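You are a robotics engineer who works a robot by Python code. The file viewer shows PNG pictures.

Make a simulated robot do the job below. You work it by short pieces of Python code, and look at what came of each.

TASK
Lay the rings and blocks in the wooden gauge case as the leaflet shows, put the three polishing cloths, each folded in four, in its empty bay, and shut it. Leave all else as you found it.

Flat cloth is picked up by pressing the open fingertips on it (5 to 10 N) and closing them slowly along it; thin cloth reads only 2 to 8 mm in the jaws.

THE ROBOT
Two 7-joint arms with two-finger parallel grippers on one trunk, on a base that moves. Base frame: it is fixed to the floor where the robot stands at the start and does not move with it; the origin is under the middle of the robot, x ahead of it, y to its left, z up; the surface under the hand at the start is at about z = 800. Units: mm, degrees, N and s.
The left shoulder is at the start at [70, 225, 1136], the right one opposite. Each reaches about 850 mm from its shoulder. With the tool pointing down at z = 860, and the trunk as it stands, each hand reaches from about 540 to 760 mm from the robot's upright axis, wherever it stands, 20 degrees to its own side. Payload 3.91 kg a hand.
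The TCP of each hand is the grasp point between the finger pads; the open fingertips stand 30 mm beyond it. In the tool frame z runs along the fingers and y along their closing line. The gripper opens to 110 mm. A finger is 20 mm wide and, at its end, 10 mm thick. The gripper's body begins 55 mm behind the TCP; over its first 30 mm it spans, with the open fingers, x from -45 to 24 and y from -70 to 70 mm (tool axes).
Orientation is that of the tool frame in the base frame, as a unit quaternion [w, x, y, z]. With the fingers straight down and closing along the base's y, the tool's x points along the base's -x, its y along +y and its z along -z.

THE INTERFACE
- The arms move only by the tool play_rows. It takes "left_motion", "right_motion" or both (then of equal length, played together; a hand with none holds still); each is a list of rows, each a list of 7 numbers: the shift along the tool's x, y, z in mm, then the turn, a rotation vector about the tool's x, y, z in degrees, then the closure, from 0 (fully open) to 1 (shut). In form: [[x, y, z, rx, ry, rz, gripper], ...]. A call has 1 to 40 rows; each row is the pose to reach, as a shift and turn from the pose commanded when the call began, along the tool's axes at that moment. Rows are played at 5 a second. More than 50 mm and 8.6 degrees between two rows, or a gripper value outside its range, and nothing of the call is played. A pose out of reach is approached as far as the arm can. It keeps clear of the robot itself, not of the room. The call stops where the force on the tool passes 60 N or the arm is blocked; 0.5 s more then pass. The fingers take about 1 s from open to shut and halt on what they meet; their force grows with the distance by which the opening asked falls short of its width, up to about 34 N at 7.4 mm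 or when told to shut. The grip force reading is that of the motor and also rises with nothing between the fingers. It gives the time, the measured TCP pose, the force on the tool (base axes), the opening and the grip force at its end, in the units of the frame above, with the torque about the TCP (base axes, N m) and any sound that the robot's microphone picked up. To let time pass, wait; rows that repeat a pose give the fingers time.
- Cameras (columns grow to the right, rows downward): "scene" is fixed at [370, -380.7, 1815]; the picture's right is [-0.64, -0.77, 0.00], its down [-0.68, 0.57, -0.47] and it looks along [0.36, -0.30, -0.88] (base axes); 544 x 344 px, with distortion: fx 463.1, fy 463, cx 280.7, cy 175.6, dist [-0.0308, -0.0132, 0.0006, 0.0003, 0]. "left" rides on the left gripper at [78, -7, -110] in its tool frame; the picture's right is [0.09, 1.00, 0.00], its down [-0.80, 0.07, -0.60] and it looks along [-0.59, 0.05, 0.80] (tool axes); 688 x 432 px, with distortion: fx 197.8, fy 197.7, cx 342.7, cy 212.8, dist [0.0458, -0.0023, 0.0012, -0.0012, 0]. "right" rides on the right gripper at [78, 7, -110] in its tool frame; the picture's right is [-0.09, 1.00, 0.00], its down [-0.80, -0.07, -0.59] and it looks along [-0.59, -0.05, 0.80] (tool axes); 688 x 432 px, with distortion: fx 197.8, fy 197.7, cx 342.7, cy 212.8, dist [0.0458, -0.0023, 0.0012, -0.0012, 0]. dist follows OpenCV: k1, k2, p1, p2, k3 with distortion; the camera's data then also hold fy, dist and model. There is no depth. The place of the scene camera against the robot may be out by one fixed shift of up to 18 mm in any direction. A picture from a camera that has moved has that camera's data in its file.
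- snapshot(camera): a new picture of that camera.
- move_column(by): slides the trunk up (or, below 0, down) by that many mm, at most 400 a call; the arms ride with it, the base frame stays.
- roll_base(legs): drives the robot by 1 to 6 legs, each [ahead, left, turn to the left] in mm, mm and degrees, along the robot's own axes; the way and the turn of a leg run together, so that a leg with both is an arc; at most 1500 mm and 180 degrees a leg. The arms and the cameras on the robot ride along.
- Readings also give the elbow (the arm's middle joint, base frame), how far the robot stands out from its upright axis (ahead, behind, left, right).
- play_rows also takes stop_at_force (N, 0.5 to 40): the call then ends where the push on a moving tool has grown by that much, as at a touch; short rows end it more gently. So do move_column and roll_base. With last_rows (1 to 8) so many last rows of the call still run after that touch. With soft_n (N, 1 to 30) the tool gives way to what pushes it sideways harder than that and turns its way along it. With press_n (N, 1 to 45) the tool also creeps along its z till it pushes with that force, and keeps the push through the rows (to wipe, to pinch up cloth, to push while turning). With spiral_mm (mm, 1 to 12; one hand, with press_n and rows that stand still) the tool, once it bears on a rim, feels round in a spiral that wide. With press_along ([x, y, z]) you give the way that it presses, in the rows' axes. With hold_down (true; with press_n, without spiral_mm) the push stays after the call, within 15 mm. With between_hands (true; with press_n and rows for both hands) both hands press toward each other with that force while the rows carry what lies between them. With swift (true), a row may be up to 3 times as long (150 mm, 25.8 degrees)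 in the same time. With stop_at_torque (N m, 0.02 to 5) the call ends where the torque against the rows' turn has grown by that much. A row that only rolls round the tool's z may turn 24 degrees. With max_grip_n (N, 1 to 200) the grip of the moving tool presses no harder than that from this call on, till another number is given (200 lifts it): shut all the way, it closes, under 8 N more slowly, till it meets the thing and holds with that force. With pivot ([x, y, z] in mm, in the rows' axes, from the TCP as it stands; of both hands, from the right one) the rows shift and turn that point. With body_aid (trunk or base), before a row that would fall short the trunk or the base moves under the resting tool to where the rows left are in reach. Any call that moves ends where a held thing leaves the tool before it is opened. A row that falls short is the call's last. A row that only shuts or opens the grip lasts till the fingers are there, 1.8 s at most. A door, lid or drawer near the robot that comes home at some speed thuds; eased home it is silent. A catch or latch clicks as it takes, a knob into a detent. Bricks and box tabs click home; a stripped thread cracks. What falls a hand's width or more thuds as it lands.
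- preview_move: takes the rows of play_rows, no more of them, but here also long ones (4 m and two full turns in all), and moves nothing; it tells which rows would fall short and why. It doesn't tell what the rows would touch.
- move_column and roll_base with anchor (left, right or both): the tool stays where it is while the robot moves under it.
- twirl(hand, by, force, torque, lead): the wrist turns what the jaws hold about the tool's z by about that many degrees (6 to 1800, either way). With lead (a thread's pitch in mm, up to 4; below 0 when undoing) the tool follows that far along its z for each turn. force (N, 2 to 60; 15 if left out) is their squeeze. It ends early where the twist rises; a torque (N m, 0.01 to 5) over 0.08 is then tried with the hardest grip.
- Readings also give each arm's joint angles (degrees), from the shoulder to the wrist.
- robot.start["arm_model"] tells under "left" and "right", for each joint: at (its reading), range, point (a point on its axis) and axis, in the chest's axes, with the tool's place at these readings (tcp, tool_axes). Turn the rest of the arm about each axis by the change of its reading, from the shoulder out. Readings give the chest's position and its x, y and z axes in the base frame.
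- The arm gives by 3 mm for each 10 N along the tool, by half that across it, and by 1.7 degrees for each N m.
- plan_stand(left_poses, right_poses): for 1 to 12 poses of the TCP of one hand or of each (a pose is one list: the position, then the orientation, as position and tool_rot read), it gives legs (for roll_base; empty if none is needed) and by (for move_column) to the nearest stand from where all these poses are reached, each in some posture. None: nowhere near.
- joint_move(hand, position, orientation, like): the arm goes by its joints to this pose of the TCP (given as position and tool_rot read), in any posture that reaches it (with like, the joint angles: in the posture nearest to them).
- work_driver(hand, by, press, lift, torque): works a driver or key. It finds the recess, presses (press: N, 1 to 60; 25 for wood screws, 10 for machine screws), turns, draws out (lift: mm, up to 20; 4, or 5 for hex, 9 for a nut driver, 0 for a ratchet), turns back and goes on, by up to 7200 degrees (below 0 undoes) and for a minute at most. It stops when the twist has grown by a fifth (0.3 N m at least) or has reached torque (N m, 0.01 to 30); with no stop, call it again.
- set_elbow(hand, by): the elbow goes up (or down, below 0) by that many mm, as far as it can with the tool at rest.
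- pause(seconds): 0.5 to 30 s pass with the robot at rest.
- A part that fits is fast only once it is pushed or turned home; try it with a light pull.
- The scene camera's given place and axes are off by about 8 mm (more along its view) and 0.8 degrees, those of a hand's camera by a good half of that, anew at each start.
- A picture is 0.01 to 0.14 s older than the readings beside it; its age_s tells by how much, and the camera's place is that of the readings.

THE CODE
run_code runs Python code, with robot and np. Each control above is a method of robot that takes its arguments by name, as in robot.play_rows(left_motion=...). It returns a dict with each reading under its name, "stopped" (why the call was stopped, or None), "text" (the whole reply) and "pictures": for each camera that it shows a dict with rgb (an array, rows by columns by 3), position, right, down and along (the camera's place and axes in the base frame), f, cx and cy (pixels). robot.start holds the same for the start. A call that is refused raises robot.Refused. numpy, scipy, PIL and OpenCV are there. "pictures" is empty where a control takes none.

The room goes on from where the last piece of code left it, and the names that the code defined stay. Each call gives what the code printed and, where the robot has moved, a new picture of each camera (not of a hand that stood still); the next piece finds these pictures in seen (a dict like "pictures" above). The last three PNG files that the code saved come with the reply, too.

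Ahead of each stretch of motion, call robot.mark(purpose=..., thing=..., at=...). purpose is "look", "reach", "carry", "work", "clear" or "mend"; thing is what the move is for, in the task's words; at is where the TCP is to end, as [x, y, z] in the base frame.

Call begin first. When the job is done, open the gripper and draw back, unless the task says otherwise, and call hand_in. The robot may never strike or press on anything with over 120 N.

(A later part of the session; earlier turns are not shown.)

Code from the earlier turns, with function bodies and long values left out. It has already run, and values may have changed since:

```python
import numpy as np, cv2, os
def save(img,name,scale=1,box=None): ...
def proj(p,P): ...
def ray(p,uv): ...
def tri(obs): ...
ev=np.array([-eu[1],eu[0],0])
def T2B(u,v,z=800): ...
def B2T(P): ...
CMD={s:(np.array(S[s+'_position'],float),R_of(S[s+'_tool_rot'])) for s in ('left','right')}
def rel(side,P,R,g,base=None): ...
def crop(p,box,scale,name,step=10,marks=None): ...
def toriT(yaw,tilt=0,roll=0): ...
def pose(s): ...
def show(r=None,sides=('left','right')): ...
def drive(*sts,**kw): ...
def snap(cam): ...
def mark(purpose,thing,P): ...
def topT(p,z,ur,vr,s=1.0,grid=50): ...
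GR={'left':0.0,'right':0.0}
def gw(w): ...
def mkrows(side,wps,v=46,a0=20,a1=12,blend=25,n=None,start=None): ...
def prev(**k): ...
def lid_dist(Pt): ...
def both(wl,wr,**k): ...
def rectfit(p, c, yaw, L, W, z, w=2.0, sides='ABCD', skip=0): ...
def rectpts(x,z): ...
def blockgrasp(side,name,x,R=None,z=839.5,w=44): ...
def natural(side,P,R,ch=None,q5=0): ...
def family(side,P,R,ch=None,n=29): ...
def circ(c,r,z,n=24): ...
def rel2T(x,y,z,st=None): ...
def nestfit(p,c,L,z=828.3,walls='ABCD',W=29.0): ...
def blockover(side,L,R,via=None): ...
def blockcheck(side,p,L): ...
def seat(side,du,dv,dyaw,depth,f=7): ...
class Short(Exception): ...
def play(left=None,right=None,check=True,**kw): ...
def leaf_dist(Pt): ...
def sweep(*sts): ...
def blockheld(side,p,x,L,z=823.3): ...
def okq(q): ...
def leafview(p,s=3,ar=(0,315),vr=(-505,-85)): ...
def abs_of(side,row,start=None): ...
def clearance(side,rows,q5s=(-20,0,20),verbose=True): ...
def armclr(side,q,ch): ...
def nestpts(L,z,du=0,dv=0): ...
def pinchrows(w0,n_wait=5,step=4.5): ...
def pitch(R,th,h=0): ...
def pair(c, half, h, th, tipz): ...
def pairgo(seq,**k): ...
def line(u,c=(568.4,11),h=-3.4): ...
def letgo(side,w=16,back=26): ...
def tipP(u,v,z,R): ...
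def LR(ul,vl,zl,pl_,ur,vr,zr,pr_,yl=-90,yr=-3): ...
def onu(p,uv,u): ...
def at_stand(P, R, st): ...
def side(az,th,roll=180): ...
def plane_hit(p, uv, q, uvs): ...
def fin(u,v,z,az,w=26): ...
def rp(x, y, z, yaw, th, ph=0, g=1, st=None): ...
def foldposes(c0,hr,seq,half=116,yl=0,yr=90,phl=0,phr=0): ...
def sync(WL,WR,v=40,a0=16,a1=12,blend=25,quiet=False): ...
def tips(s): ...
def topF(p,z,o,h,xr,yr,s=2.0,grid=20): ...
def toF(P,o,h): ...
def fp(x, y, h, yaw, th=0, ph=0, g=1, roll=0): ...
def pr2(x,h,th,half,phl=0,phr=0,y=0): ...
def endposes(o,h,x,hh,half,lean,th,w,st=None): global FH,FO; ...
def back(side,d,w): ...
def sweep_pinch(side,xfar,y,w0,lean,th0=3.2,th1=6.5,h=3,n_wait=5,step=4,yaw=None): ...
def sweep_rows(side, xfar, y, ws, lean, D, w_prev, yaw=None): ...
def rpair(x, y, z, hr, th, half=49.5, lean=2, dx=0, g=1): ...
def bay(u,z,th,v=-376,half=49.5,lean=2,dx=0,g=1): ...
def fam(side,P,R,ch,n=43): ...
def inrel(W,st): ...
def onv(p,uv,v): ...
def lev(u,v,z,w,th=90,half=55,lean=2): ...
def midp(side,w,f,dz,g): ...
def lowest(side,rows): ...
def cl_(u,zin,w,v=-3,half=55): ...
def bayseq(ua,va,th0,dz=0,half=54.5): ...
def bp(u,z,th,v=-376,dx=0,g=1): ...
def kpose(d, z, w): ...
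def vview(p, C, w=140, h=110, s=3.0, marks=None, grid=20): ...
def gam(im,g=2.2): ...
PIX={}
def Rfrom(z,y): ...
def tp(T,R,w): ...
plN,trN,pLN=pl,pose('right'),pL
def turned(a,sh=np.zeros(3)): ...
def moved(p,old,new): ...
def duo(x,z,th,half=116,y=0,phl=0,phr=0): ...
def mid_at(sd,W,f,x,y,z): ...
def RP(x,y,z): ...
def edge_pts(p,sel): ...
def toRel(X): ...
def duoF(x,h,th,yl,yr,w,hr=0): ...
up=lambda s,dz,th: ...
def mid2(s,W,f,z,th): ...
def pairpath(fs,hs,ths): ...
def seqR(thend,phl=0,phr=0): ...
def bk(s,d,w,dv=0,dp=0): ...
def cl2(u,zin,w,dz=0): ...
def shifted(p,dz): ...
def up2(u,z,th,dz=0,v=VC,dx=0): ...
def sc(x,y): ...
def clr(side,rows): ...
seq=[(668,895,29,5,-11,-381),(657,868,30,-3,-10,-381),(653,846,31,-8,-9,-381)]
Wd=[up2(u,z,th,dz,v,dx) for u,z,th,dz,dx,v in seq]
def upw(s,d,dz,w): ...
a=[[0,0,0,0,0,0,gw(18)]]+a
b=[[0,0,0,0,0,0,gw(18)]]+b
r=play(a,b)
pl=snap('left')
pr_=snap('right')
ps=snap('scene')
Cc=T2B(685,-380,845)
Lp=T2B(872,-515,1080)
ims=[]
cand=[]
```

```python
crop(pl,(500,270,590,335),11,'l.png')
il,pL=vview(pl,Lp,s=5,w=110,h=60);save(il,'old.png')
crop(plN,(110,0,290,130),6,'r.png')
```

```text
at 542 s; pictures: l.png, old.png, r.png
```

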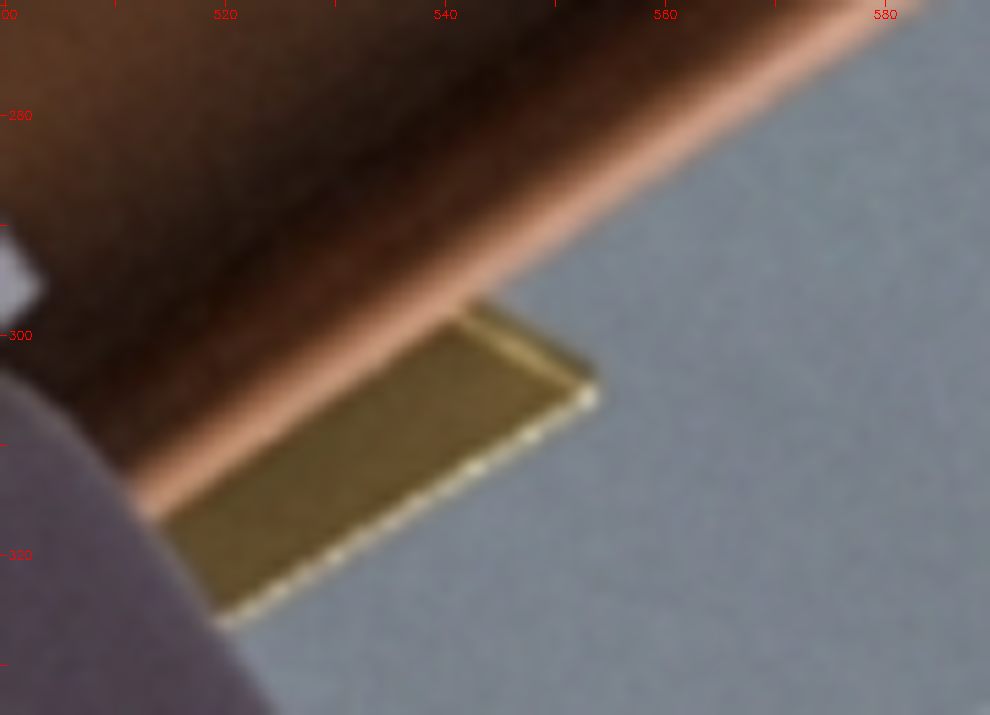

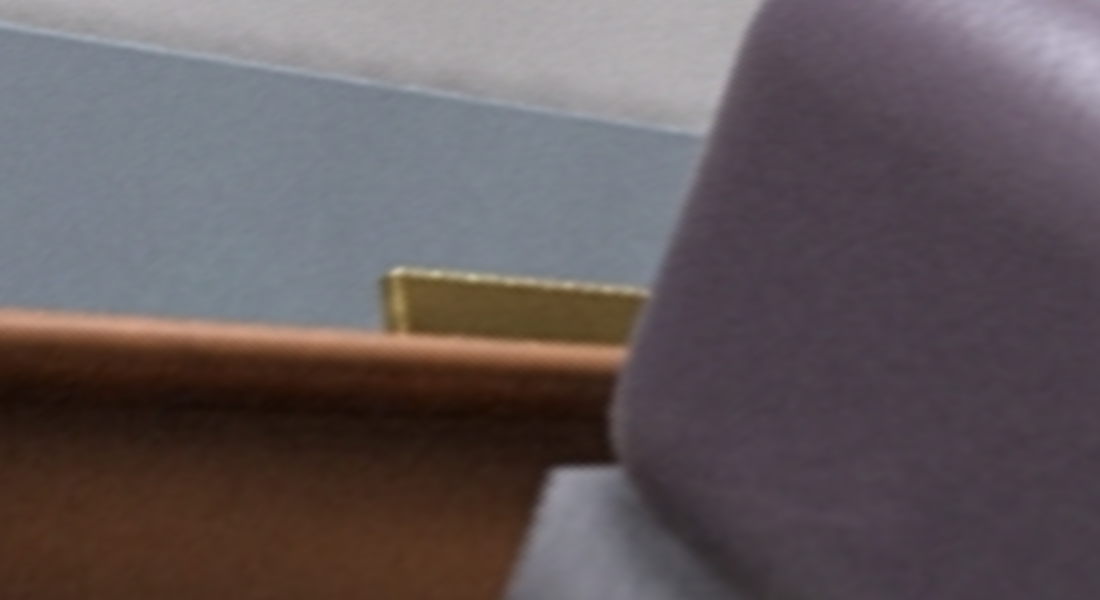

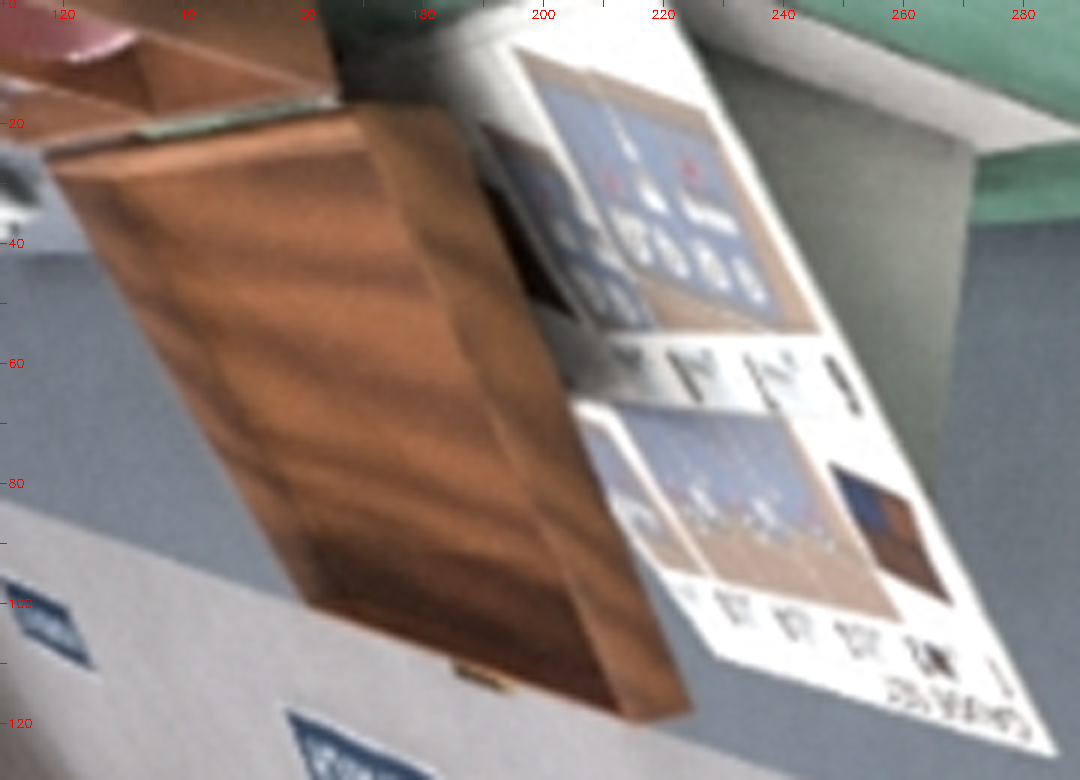

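```python
HG=np.array([816,0,838.]);al=np.radians(12.7)
def lidc(X):
    d=B2T(X)-HG;return np.round([d@[np.sin(al),0,np.cos(al)],d@[np.cos(al),0,-np.sin(al)],d[1]],1)
X,e=tri([(pl,(553,305.9)),(ps,(307,129.1))]);print('lip top left',B2T(X),e,lidc(X))
X,e=tri([(pl,(553,305.9)),(ps,(307,129.1)),(plN,(195,114.3))]);print('lip top left',B2T(X),e,lidc(X))
def on_s(p,uv,s):
    n=T2B(np.sin(al),0,np.cos(al));o=p['position'];d=ray(p,uv)[0];return o+d*((T2B(*HG)-o)@n+s)/(d@n)
for nm,uv in [('lip base L',(307.4,133.8)),('lip base R',(345,120.1)),('front edge',(330,133.0)),('back edge',(330,116.5))]: print(nm,lidc(on_s(ps,uv,242)))
for nm,uv in [('lip top L',(307,129.1)),('top L back',(305.7,127.6)),('top R',(345.2,115.2))]: print(nm,lidc(on_s(ps,uv,260)))
for uv in [(553,305.9),(554,303.5),(520,326),(540.5,297.8),(543,296.5)]:
    print(uv,[lidc(onv(pl,uv,v)).tolist() for v in (-475,-480)])
for uv in [(513,317),(560,285.5),(583,270)]: print('edge',lidc(onu(pl,uv,868)))
```

```text
lip top left [ 891.4 -485.9 1086.1] [4.7, 4.7] [ 258.6   19.  -485.9]
lip top left [ 888.  -486.1 1084. ] [2.9, 7.8, 6.4] [ 255.8   16.1 -486.1]
lip base L [ 242.    26.1 -484.2]
lip base R [ 242.    27.3 -564.9]
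front edge [ 242.     8.7 -523.6]
back edge [ 242.    49.6 -543.4]
lip top L [ 260.    21.2 -482. ]
top L back [ 260.    26.  -481.4]
top R [ 260.    22.5 -562.5]
(553, 305.9) [[273.6, 97.6, -191.8], [276.1, 105.3, -194.5]]
(554, 303.5) [[274.1, 102.7, -190.2], [276.6, 110.5, -192.9]]
(520, 326) [[251.4, 37.0, -211.9], [253.4, 43.3, -215.1]]
(540.5, 297.8) [[261.3, 99.0, -192.2], [263.5, 106.6, -194.9]]
(543, 296.5) [[263.2, 103.8, -190.6], [265.4, 111.6, -193.3]]
edge [ 264.9  116.6 -246.8]
edge [ 260.4   90.4 -162.8]
edge [ 258.5   81.  -132.4]
at 542 s; pictures: none, as the robot has not moved
```

```python
def lidT(T):
    d=np.array(T)-HG;return np.round([d@[np.sin(al),0,np.cos(al)],d@[np.cos(al),0,-np.sin(al)],d[1]],1)
for uv in [(553,305.9),(554,303.5),(540.5,297.8),(543,296.5)]:
    print(uv,[lidT(onv(pl,uv,v)).tolist() for v in (-472,-475.5,-480)])
for uv in [(513,317),(560,285.5),(583,270)]: print('edge',lidT(onu(pl,uv,869)))
# lid outline over the pictures
def lidP(s,t,v,phi=102.7):
    a=np.radians(phi);return T2B(816-s*np.cos(a)+t*np.sin(a),v,838+s*np.sin(a)+t*np.cos(a))
ims=[]
for p in (pl,pr_):
    im=cv2.resize(p['rgb'],None,fx=1.5,fy=1.5,interpolation=cv2.INTER_CUBIC)
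    pts=[lidP(s,0,v) for v in (-266,-765) for s in range(0,243,22)]+[lidP(242,0,v) for v in range(-765,-265,25)]+[lidP(0,0,v) for v in range(-765,-265,25)]+[T2B(575.5,v,838) for v in range(-765,-265,25)]
    for q in proj(p,pts):
        if q[0]>0: cv2.circle(im,(int(q[0]*1.5+.25),int(q[1]*1.5+.25)),1,(0,255,255),-1)
    ims.append(im)
save(np.vstack(ims),'old.png')
```

```text
(553, 305.9) [[249.7, -6.3, -472.0], [251.3, -1.8, -475.5], [253.3, 4.0, -480.0]]
(554, 303.5) [[250.2, -1.1, -472.0], [251.8, 3.5, -475.5], [253.8, 9.4, -480.0]]
(540.5, 297.8) [[237.5, -5.1, -472.0], [238.9, -0.5, -475.5], [240.7, 5.3, -480.0]]
(543, 296.5) [[239.4, -0.0, -472.0], [240.8, 4.6, -475.5], [242.7, 10.5, -480.0]]
edge [ 238.8    0.5 -533.4]
edge [ 240.2    0.2 -445. ]
edge [ 240.4    0.2 -413. ]
at 542 s; pictures: old.png
```

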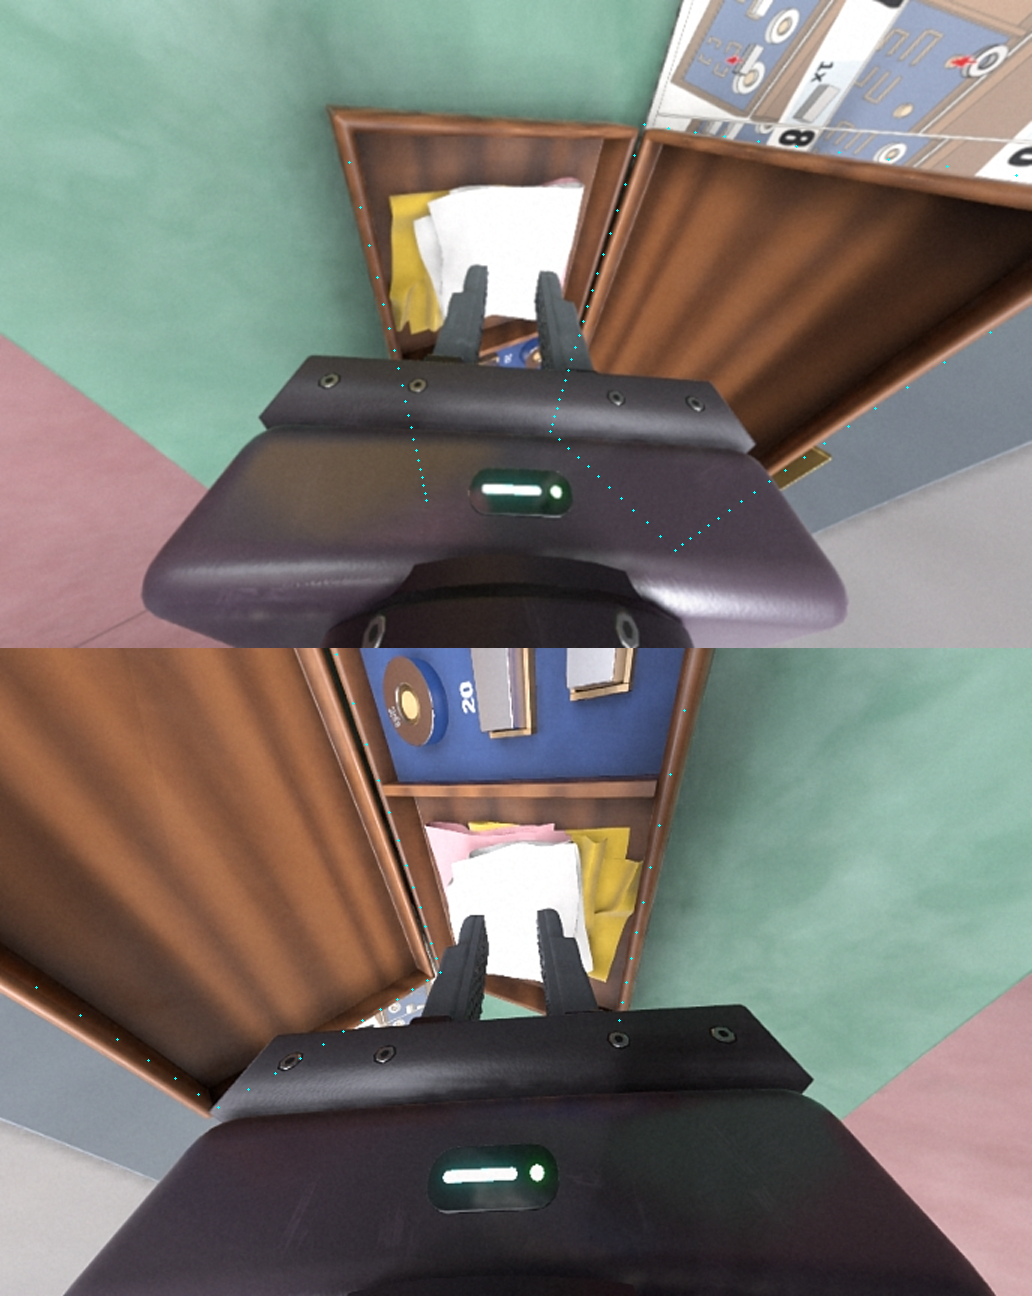

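```python
LIP=dict(s=249.,t=20.5,v=-516.,hu=816.,hz=838.)
def lidP(s,t,v,phi=102.7):
    a=np.radians(phi);return T2B(LIP['hu']-s*np.cos(a)+t*np.sin(a),v,LIP['hz']+s*np.sin(a)+t*np.cos(a))
def fork(phi,th,w,ds=0,low=None):
    # tips at the lip; low: the lower pad lies that far under the lip's middle plane, else centred
    R=pitch(toriT(90),th,0);a=np.radians(phi);nt=T2B(np.sin(a),0,np.cos(a));up=R[:,1]*np.sign(R[:,1]@nt)
    T=lidP(LIP['s']+ds,LIP['t'],LIP['v'],phi)
    if low is not None: T=T-low*nt+up*w/2
    return (T-30*R[:,2],R,gw(w))
def arc(th0=-6):
    W=[fork(102.7,th0,30,45),fork(102.7,th0,16)]
    for phi in (95,85,75,65,55,45,35): W.append(fork(phi,max(th0+(102.7-phi)*0.6,90-phi),14))
    for phi,th in ((25,62),(15,65),(7,66),(0,66)): W.append(fork(phi,th,50,0,6))
    return W
LH=rp(400,230,1060,-90,35,0,g=gw(40))
for S in [(200,-265,0),(230,-265,0),(260,-250,0),(230,-200,-15),(260,-160,-25),(260,-100,-35),(220,-330,10)]:
    W=inrel(arc(),S)
    b=[rel('right',*w) for w in W];a=[rel('left',*LH)]*len(b)
    t=robot.preview_move(left_motion=a,right_motion=b)['text']
    print(S,toRel(W[1][0]+30*W[1][1][:,2]),toRel(W[-1][0]+30*W[-1][1][:,2]),t[:260].replace('\n',' | '))
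```

```text
(200, -265, 0) [[ 690.7 -251.  1076.4]] [[ 377.2 -251.   875.3]] left hand would fall short: row 1, 2, 3, 4, 5, 6, 7, 8, 9, 10, 11, 12, 13 (row 1: joint 4, 5 at its end (1 is at the shoulder); short by 15.0 mm and 0.0 degrees; the last pose is in reach with the trunk moved by 50.0 mm; with body_aid the robot looks for a pla
(230, -265, 0) [[ 660.7 -251.  1076.4]] [[ 347.2 -251.   875.3]] left hand would fall short: row 1, 2, 3, 4, 5, 6, 7, 8, 9, 10, 11, 12, 13 (row 1: joint 4 at its end (1 is at the shoulder); short by 19.0 mm and 0.0 degrees; the last pose is in reach with the trunk moved by 50.0 mm; with body_aid the robot looks for a place 
(260, -250, 0) [[ 630.7 -266.  1076.4]] [[ 317.2 -266.   875.3]] left hand would fall short: row 1, 2, 3, 4, 5, 6, 7, 8, 9, 10, 11, 12, 13 (row 1: joint 4 at its end (1 is at the shoulder); short by 19.0 mm and 0.0 degrees; the last pose is in reach with the trunk moved by 50.0 mm; with body_aid the robot looks for a place 
(230, -200, -15) [[ 720.  -134.2 1076.4]] [[ 417.1 -215.4  875.3]] left hand would fall short: row 1, 2, 3, 4, 5, 6, 7, 8, 9, 10, 11, 12, 13 (row 1: joint 4 at its end (1 is at the shoulder); short by 19.0 mm and 0.0 degrees; the last pose is in reach with the trunk moved by 50.0 mm; with body_aid the robot looks for a place 
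(260, -160, -25) [[ 722.1  -56.1 1076.4]] [[ 437.9 -188.6  875.3]] left hand would fall short: row 1, 2, 3, 4, 5, 6, 7, 8, 9, 10, 11, 12, 13 (row 1: joint 4 at its end (1 is at the shoulder); short by 19.0 mm and 0.0 degrees; the last pose is in reach with the trunk moved by 50.0 mm; with body_aid the robot looks for a place 
(260, -100, -35) [[ 755.3   21.  1076.4]] [[ 498.4 -158.8  875.3]] left hand would fall short: row 1, 2, 3, 4, 5, 6, 7, 8, 9, 10, 11, 12, 13 (row 1: joint 4 at its end (1 is at the shoulder); short by 19.0 mm and 0.0 degrees; the last pose is in reach with the trunk moved by 50.0 mm; with body_aid the robot looks for a place 
(220, -330, 10) [[ 628.3 -299.6 1076.4]] [[ 319.4 -245.2  875.3]] left hand would fall short: row 1, 2, 3, 4, 5, 6, 7, 8, 9, 10, 11, 12, 13 (row 1: joint 4, 5 at its end (1 is at the shoulder); short by 15.0 mm and 0.0 degrees; the last pose is in reach with the trunk moved by 50.0 mm; with body_aid the robot looks for a pla
at 542 s; pictures: scene
```

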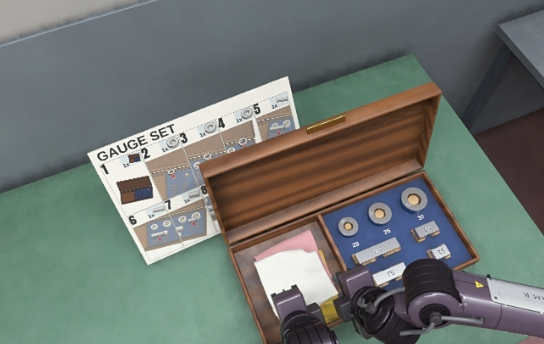

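```python
LH=rp(470,240,1010,-90,30,0,g=gw(40))
for th0 in (-6,8):
  for S in [(200,-265,0),(230,-265,0),(260,-250,0),(290,-250,0),(230,-200,-15),(270,-200,-15),(260,-160,-25),(300,-160,-25),(300,-100,-35)]:
    W=inrel(arc(th0),S)
    b=[rel('right',*w) for w in W];a=[rel('left',*LH)]*len(b)
    t=robot.preview_move(left_motion=a,right_motion=b)['text']
    print(th0,S,t[:200].replace('\n',' | ').replace('would fall short','').replace(' (1 is at the shoulder)',''))
```

```text
-6 (200, -265, 0) right hand : row 3, 4, 5, 6, 8, 9, 10, 11, 12, 13 (row 3: joint 6 at its end; short by 4.0 mm and 1.0 degrees; another posture of the arm reaches the last pose; 
-6 (230, -265, 0) right hand : row 1, 2 (row 1: joint 3 at its end; short by 27.0 mm and 3.0 degrees; another posture of the arm reaches the last pose; with body_aid the robot loo
-6 (260, -250, 0) right hand : row 1, 8, 9, 10, 11, 12, 13 (row 1: joint 3, 5 at its end; short by 3.0 mm and 0.0 degrees; another posture of the arm reaches the last pose; with b
-6 (290, -250, 0) right hand : row 7, 8, 9, 10, 11, 12, 13 (row 7: joint 4 at its end; short by 12.0 mm and 3.0 degrees; another posture of the arm reaches the last pose; with bod
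-6 (230, -200, -15) right hand : row 1, 2, 8, 9, 10, 11, 12, 13 (row 1: the arm is stretched; short by 23.0 mm and 3.0 degrees; another posture of the arm reaches the last pose; with body_aid the robot lo
-6 (270, -200, -15) right hand : row 3, 4, 5, 6, 7, 8, 9, 10, 11, 12, 13 (row 3: joint 6 at its end; short by 8.0 mm and 1.0 degrees; another posture of the arm reaches the last pos
-6 (260, -160, -25) right hand : row 1, 2, 5, 8, 9, 10, 11, 12, 13 (row 1: the arm is stretched; short by 38.0 mm and 6.0 degrees; another posture of the arm reaches the last pose; with body_aid the robot
-6 (300, -160, -25) right hand : row 4, 5, 7, 8, 9, 10, 11, 12, 13 (row 4: joint 6 at its end; short by 24.0 mm and 3.0 degrees; another posture of the arm reaches the last pose; wi
-6 (300, -100, -35) right hand : row 1, 2, 8, 9, 10, 11, 12, 13 (row 1: the arm is stretched; short by 52.0 mm and 9.0 degrees; another posture of the arm reaches the last pose; with body_aid the robot lo
8 (200, -265, 0) every row is in reach
8 (230, -265, 0) every row is in reach
8 (260, -250, 0) right hand : row 8, 9, 10, 11, 12, 13 (row 8: joint 4 at its end; short by 35.0 mm and 6.0 degrees; another posture of the arm reaches the last pose; with body_a
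8 (290, -250, 0) right hand : row 7, 8, 9, 10, 11, 12, 13 (row 7: joint 4 at its end; short by 19.0 mm and 2.0 degrees; another posture of the arm reaches the last pose; with bod
8 (230, -200, -15) right hand : row 8, 9, 10, 11, 12, 13 (row 8: the arm would meet the robot's body; short by 34.0 mm and 6.0 degrees; another posture of the arm reaches the last pose; with body_aid the
8 (270, -200, -15) every row is in reach
8 (260, -160, -25) right hand : row 8, 9, 10, 11, 12, 13 (row 8: the arm would meet the robot's body; short by 36.0 mm and 6.0 degrees; another posture of the arm reaches the last pose; with body_aid the
8 (300, -160, -25) every row is in reach
8 (300, -100, -35) right hand : row 1, 6, 7, 8, 9, 10, 11, 12, 13 (row 1: the arm is stretched; short by 5.0 mm and 1.0 degrees; another posture of the arm reaches the last pose; with body_aid the robot
at 542 s; pictures: scene
```

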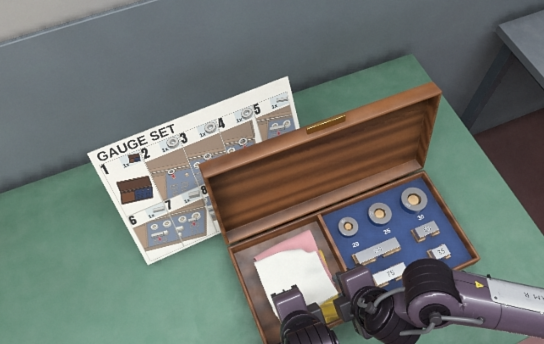

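```python
def arc(th0=3,the=60):
    W=[fork(102.7,th0+8,30,50),fork(102.7,th0,14,1)]
    for phi in (95,85,75,65,55,45,36): W.append(fork(phi,max(th0+(102.7-phi)*0.2,90-phi),14))
    for phi,th in ((27,the-2),(17,the),(8,the),(0,the)): W.append(fork(phi,th,50,0,6))
    return W
for hd in (0,-12):
  for v0 in ((-230,-270,-310) if hd==0 else (-170,-210)):
    row=[]
    for u0 in (170,190,210,230,250):
        S=(u0+(30 if hd else 0),v0,hd);W=inrel(arc(),S)
        b=[rel('right',*w) for w in W];a=[rel('left',*LH)]*len(b)
        t=robot.preview_move(left_motion=a,right_motion=b)['text']
        row.append('ok' if 'every row' in t else t.split('short: row ')[1].split('(')[0].replace(' ',''))
    print(hd,v0,row)
```

```text
0 -230 ['2', '2', 'ok', 'ok', '8,9,10,11']
0 -270 ['2', 'ok', 'ok', 'ok', '8,9,10,11,12,13']
0 -310 ['2', 'ok', 'ok', '9', '8,9,10,11,12,13']
-12 -170 ['2,8,9,10,11,12,13', '2', '2', 'ok', 'ok']
-12 -210 ['8,9,10,11,12,13', '2', '2', 'ok', 'ok']
at 542 s; pictures: scene
```

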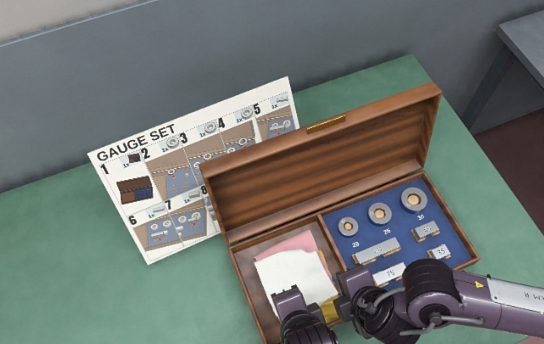

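```python
S13=(217,-268,0)
PRE=fork(102.7,10,24,52)
WRp=inrel([PRE],S13)[0]
a,b=sync([midp('left',LH,0.4,22,gw(30)),LH],[midp('right',WRp,0.4,10,gw(25)),WRp],v=46,a0=16,a1=12,blend=40)
print(clr('left',a),clr('right',b),lowest('left',a)[::3],lowest('right',b)[::3])
mark('reach','lid of the gauge case',fork(102.7,3,14)[0])
r=play(a,b)
c=sweep(S13)
if c>25: r=drive(S13)
show(r)
pl=snap('left');pr_=snap('right');ps=snap('scene')
print(lidT(B2T(tips('right'))))
```

```text
rows 10 tips apart 109..546 end 546
160 94 [905, 948, 968, 977] [909, 989, 1072, 1115]
clearance lid, leaflet {'left': [252.0, 230.0], 'right': [51.0, 99.0]} axis to table leg 619
t 547.9 stopped None stand [ 222.3 -268.7    0. ] chest z 1339.2
  left T [ 675.6  -27.8 1036.2] yaw -89.9 z [0.499, 0.004, -0.867] w 39.3 gf 0.1 F [-2.2 -0.3 -0.7] q [-10, 5, -5, 130, 29, -90, -112]
  right T [ 899.8 -515.3 1155.6] yaw 90.1 z [0.173, -0.003, -0.985] w 25.2 gf 0.0 F [-0.3  1.3  2.6] q [105, 22, -108, 47, -81, 14, 25]
[ 300.6   23.5 -515.4]
at 548 s; pictures: scene, right, left
```

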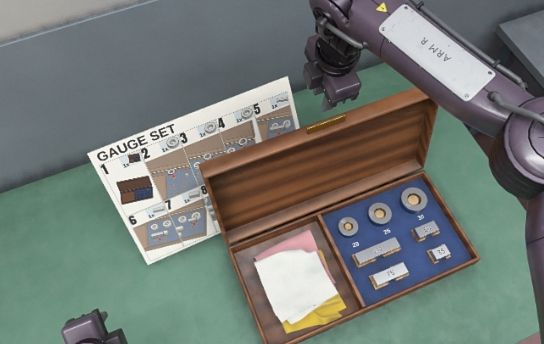

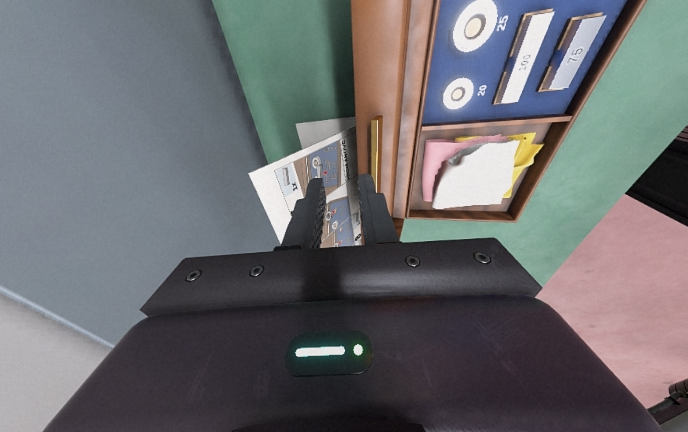

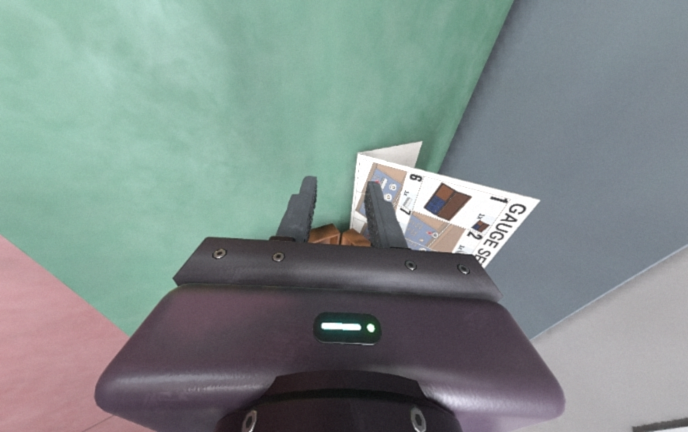

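```python
save(topT(ps,835,(555,840),(-790,-245),2.2,0),'sc.png')
def lipmarks(phi=102.7):
    return [lidP(s,t,v,phi) for v in (-556,-476) for s,t in ((242,18),(260,18),(260,23),(242,23))]+[lidP(242,t,v,phi) for t in (0,40) for v in (-620,-590,-560,-530,-500)]
crop(pr_,(330,60,430,220),7,'r.png',marks=proj(pr_,lipmarks()))
save(topT(pr_,838,(555,840),(-620,-245),2.4,20),'t.png')
```

```text
at 548 s; pictures: sc.png, r.png, t.png
```

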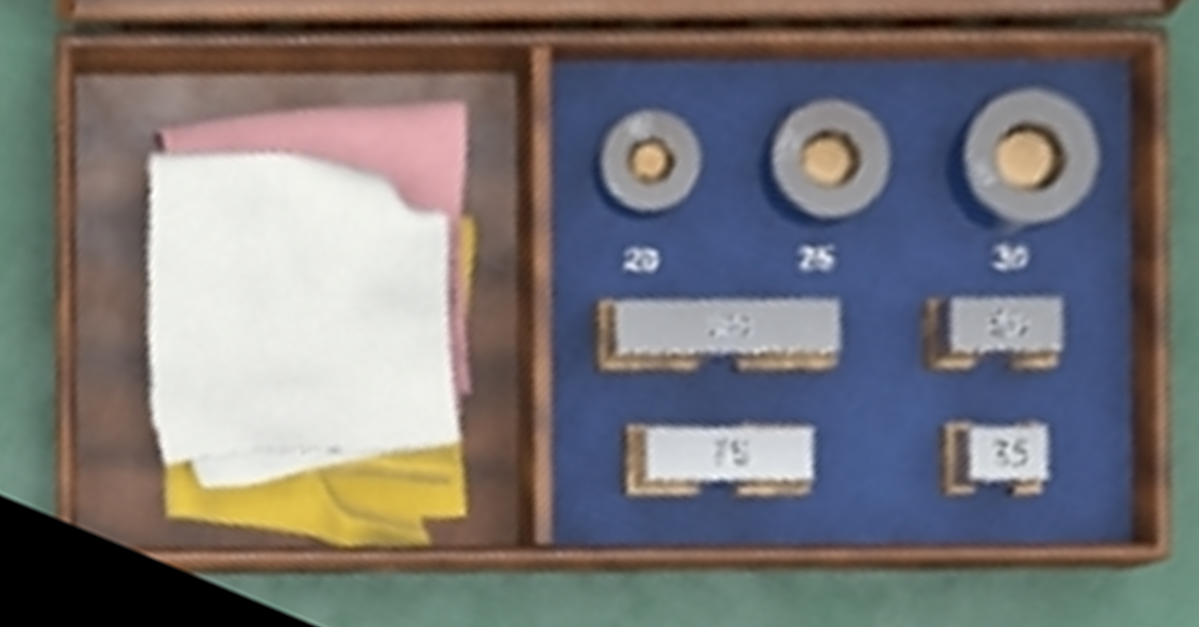

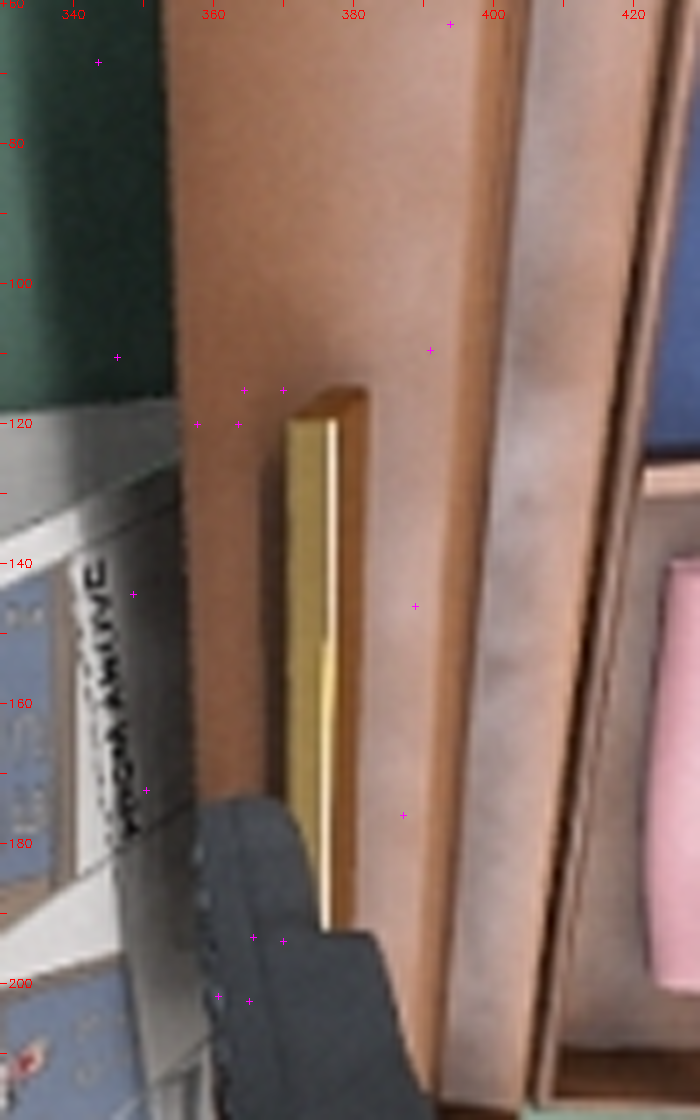

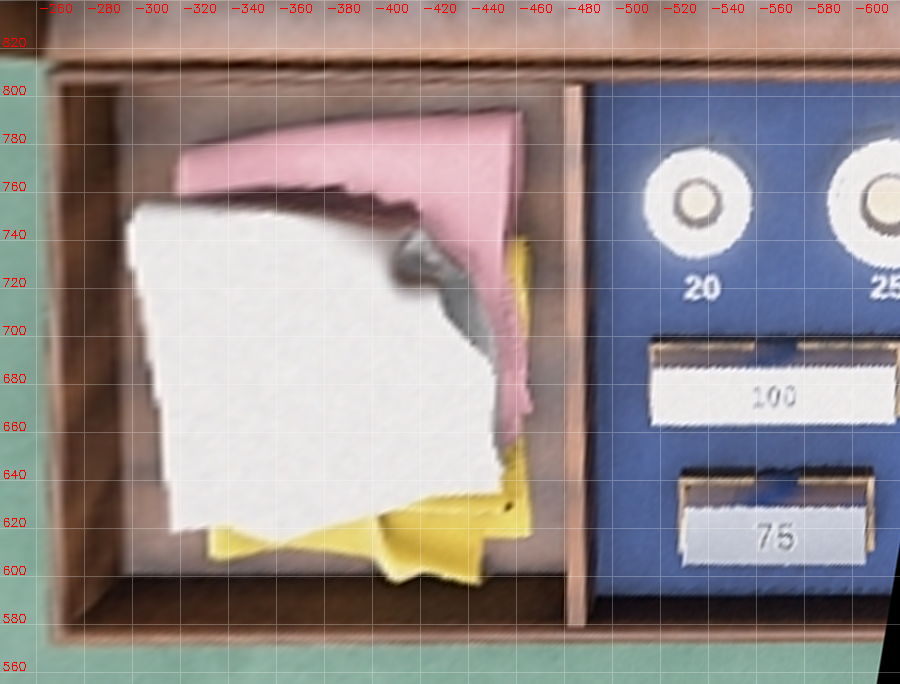

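```python
LIP['t']=12.
W=[fork(102.7,5,22,22),fork(102.7,2,18,1.5)]
b=mkrows('right',W,v=18,a0=9,a1=4,blend=10)
prA=pr_
r=play(None,b,stop_at_force=7)
show(r,['right'])
pr_=snap('right')
print(lidT(B2T(tips('right'))))
crop(pr_,(290,80,410,240),7,'r.png')
```

```text
t 550.4 stopped None stand [ 222.2 -268.7    0. ] chest z 1338.3
  | right joints allow a turn about the tool's z of: [150.0, -210.0]
  right T [ 881.8 -517.  1110.1] yaw 90.0 z [0.037, 0.0, -0.999] w 19.2 gf 0.1 F [-0.   1.7  3. ] q [105, 16, -125, 44, -77, 30, 27]
[ 250.9   12.  -517. ]
at 550 s; pictures: scene, right, r.png
```

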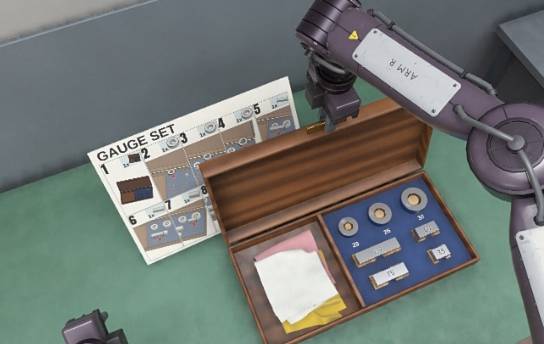

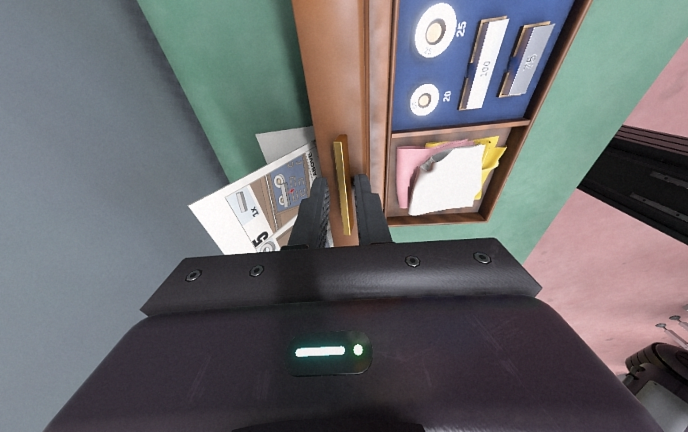

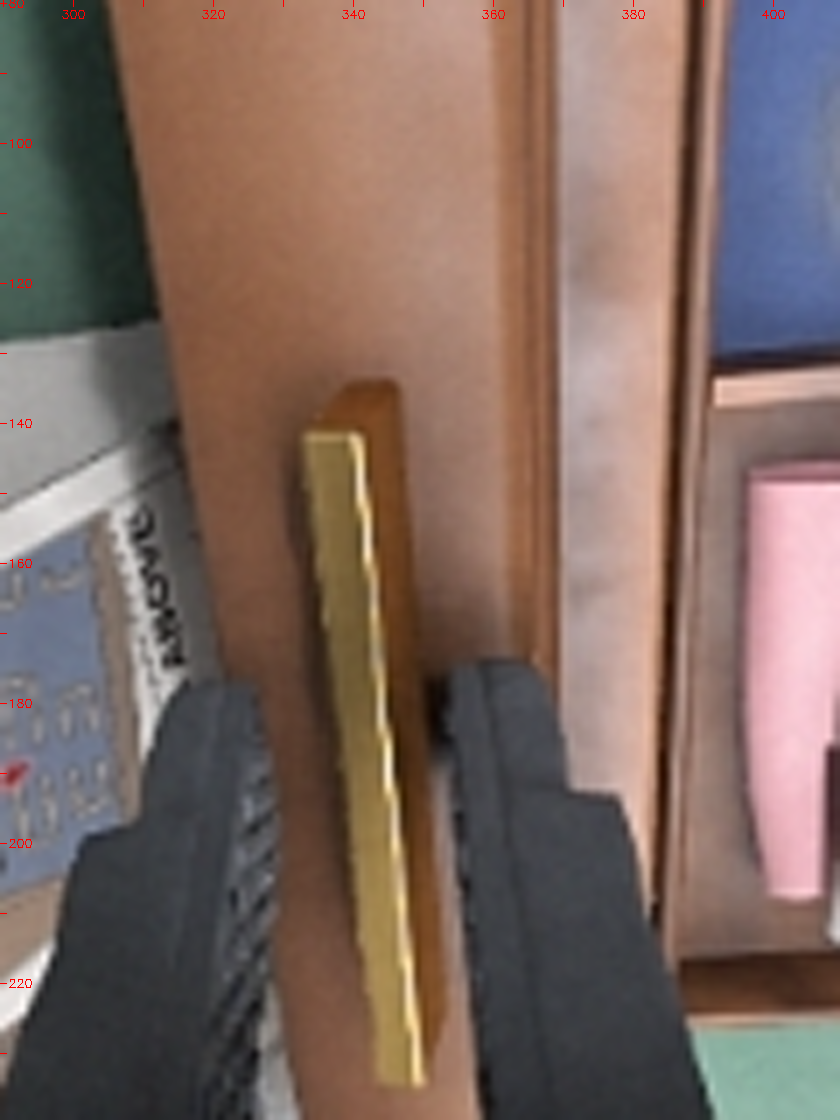

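```python
for nm,o_,n_ in [('top front',(377.6,119.3),(341.3,141.3)),('top back',(370.4,119.5),(332.8,141.4)),('base front',(382.2,114.6),(346.6,133.6))]:
    X,e=tri([(prA,o_),(pr_,n_)]);print(nm,lidT(B2T(X)),e)
for s in (256,260,264): print(s,lidT(B2T(on_s(pr_,(341.3,141.3),s))),lidT(B2T(on_s(pr_,(350.2,234.5),s))),lidT(B2T(on_s(pr_,(343,234.5),s))))
for s in (238,242,246): print(s,lidT(B2T(on_s(pr_,(346.6,133.6),s))),lidT(B2T(on_s(pr_,(352.8,227),s))), lidT(B2T(on_s(pr_,(361.5,160),s))),lidT(B2T(on_s(pr_,(318.5,160),s))))
P,R=pose('right')
print('finger tips model',proj(pr_,[P+R@[10,y,30] for y in (-9.6,9.6)]))
```

```text
top front [ 265.7    5.  -557.8] [0.0, 0.0]
top back [ 264.3   11.  -557.4] [0.1, 0.1]
base front [ 250.7    5.2 -558.1] [0.1, 0.1]
256 [ 256.     7.9 -554.8] [ 256.     7.4 -471.5] [ 256.    14.3 -470.4]
260 [ 260.     6.7 -556. ] [ 260.     6.2 -475.3] [ 260.    12.9 -474.3]
264 [ 264.     5.5 -557.3] [ 264.     5.  -479.2] [ 264.    11.5 -478.2]
238 [ 238.     8.7 -554.6] [ 238.     9.4 -464.8] [ 238.    -1.6 -534.9] [ 238.    34.2 -534.3]
242 [ 242.     7.7 -555.7] [ 242.     8.3 -468.4] [ 242.    -2.4 -536.5] [ 242.    32.5 -535.9]
246 [ 246.     6.6 -556.8] [ 246.     7.2 -472. ] [ 246.    -3.2 -538.2] [ 246.    30.7 -537.6]
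finger tips model [[328.8 177.2]
 [353.7 175.2]]
at 550 s; pictures: none, as the robot has not moved
```

```python
LIP.update(t=12.7,s=246.,v=-516.5)
def wall_ds(phi): return 5*np.sin(np.radians(phi))
def fk(phi,th,w,low=False,ds=0,extra=0):
    psi=abs(90-phi-th)
    return fork(phi,th,w,wall_ds(phi)+ds,(3+10.5*np.tan(np.radians(psi))+extra) if low else None)
W1=[fk(99,2,14),fk(92,3,13),fk(85,6,13),fk(78,12,13),fk(70,20,13),fk(62,28,13,True),fk(55,35,24,True),fk(48,42,38,True),fk(41,49,50,True),fk(35,54,50,True)]
W2=[fk(28,58,50,True),fk(21,60,50,True),fk(14,60,50,True),fk(7,60,50,True),fk(3,60,50,True),fk(0,60,50,True),fk(0,60,50,True,-2,5)]
b=mkrows('right',W1+W2,v=28,a0=7,a1=3,blend=12);print(len(b));prev(right=b)
print(lowest('right',b)[-6:])
b=mkrows('right',W1,v=28,a0=7,a1=7,blend=12);print(len(b))
```

```text
25
every row is in reach
[845, 830, 819, 810, 804, 801]
16
at 550 s; pictures: scene
```

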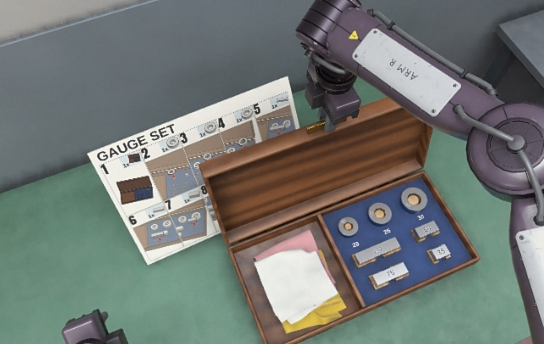

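```python
mark('work','lid of the gauge case',W2[-2][0])
r=play(None,b)
show(r,['right'])
pr_=snap('right');ps=snap('scene')
im,px=vview(pr_,tips('right'),s=6,w=70,h=60,marks=[lidP(s+wall_ds(35),t,v,35) for v in (-556.5,) for s,t in ((240.5,9.7),(256.5,9.7),(256.5,15.7),(240.5,15.7),(240.5,0),(240.5,35.5))]);save(im,'old.png')
```

```text
t 554.2 stopped None stand [ 222.2 -268.7    0. ] chest z 1338.9
  | right joints allow a turn about the tool's z of: [200.0, -140.0]
  right T [ 605.9 -517.2 1026. ] yaw 90.3 z [0.806, 0.002, -0.592] w 50.1 gf 1.2 F [-3.4  2.9  0.4] q [69, 83, -133, 142, 46, -49, -33]
at 554 s; pictures: scene, right, old.png
```

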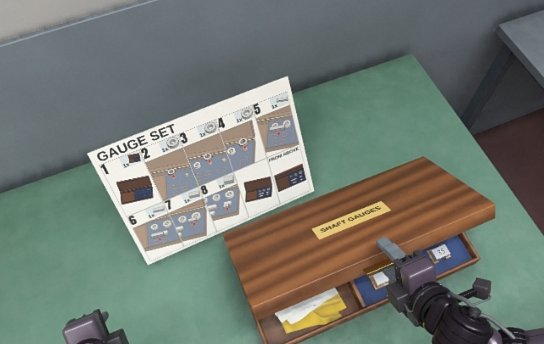

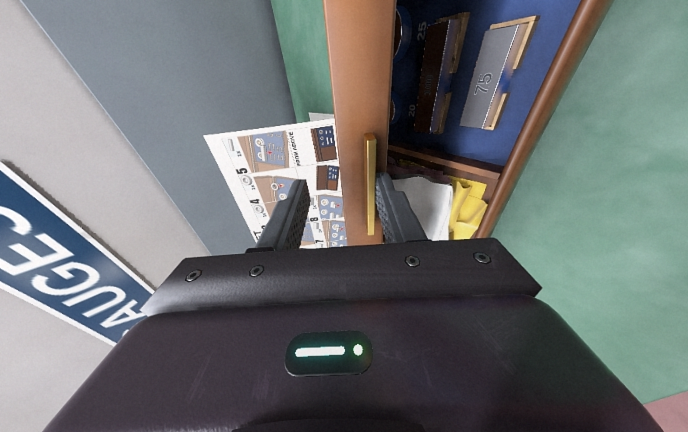

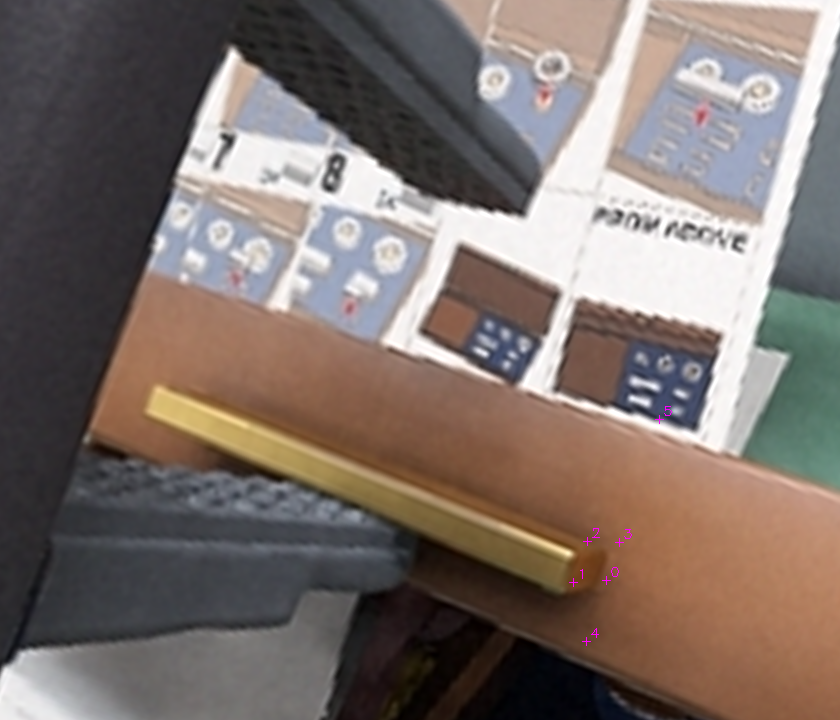

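```python
crop(pr_,(340,115,420,250),8,'r.png')
save(topT(pr_,838,(530,640),(-720,-440),4,20),'t.png')
```

```text
at 554 s; pictures: r.png, t.png
```

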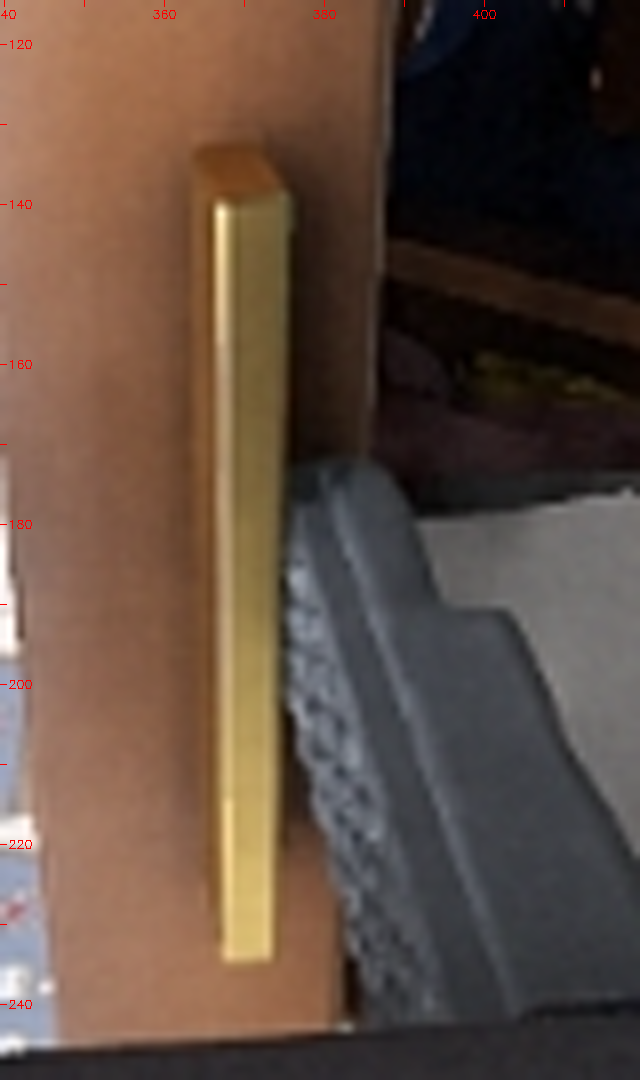

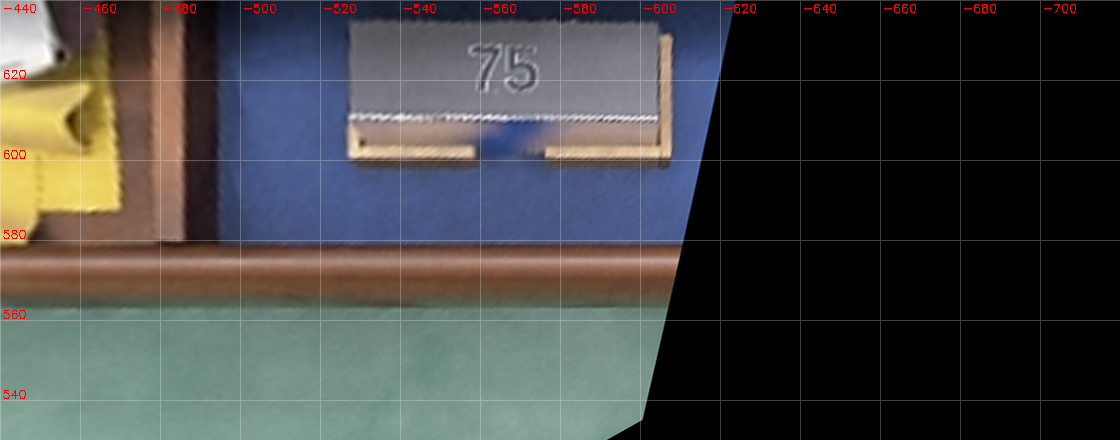

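```python
def on_v(p,uv,v):
    o=p['position'];d=ray(p,uv)[0];return o+d*(v-B2T(o)[1])/(d@ev)
P,R=pose('right');Tt=P+30*R[:,2]
for vf in (-475.5,-477,-479):
    X=on_v(pr_,(373.5,234.6),vf);Tx=B2T(X);d=Tx-[816,0,838]
    print(vf,'outer lower edge',Tx,'radius',round(np.hypot(d[0],d[2]),1),'tool',np.round((X-Tt)@R,1))
n=R[:,2]
for z in (-10,-13,-16,-19):
    o=pr_['position'];Xs=[]
    for uv in [(376,138.8),(373.5,234.6)]:
        d=ray(pr_,uv)[0];Xs.append(o+d*((Tt+z*n-o)@n)/(d@n))
    print(z,B2T(Xs[0]),B2T(Xs[1]),round(np.linalg.norm(Xs[0]-Xs[1]),1))
for z in (0,3,6):
    d=ray(pr_,(372,132.5))[0];print('base',z,B2T(o+d*((Tt+z*n-o)@n)/(d@n)))
```

```text
-475.5 outer lower edge [ 605.5 -475.5  996.4] radius 263.5 tool [-41.8  23.9 -12.7]
-477 outer lower edge [ 604.3 -477.   997.5] radius 265.1 tool [-40.3  23.7 -14.3]
-479 outer lower edge [ 602.8 -479.   999. ] radius 267.2 tool [-38.3  23.5 -16.4]
-10 [ 607.1 -555.6  993.7] [ 607.5 -472.9  994.5] 82.7
-13 [ 604.9 -556.6  995.8] [ 605.3 -475.8  996.6] 80.8
-16 [ 602.7 -557.5  997.9] [ 603.1 -478.6  998.7] 78.9
-19 [ 600.6 -558.4 1000. ] [ 600.9 -481.4 1000.8] 77.0
base 0 [ 616.  -557.   988.9]
base 3 [ 618.2 -556.1  986.8]
base 6 [ 620.4 -555.3  984.8]
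at 554 s; pictures: none, as the robot has not moved
```

```python
S=[(33,55,2.5,0),(29.5,57,4,0),(25,59,4,0),(20,60,4,0),(15,60,3.8,0),(10.5,60,3.5,0),(7,60,3.3,0),(4.5,60,3.1,0),(2.9,60,3,0),(1.7,60,3,0),(0.8,60,3,0),(0,60,3,0),(0,60,3.5,3),(0,60,4.5,6),(0,60,6,8.5)]
b=[rel('right',*fk(ph,th,50,True,ds,ex)) for ph,th,ds,ex in S]
r=play(None,b)
show(r,['right'])
pr_=snap('right');ps=snap('scene')
im,px=vview(pr_,T2B(572,-530,848),s=6,w=80,h=55);save(im,'old.png')
```

```text
t 557.4 stopped None stand [ 222.2 -268.7    0. ] chest z 1338.8
  | right joints allow a turn about the tool's z of: [220.0, -130.0]
  | heard: thud
  right T [ 552.8 -515.3  871.5] yaw 89.4 z [0.872, -0.002, -0.489] w 50.4 gf 2.6 F [1.  1.1 6.6] q [18, 59, -107, 110, 74, -29, -43]
at 557 s; pictures: scene, right, old.png
```

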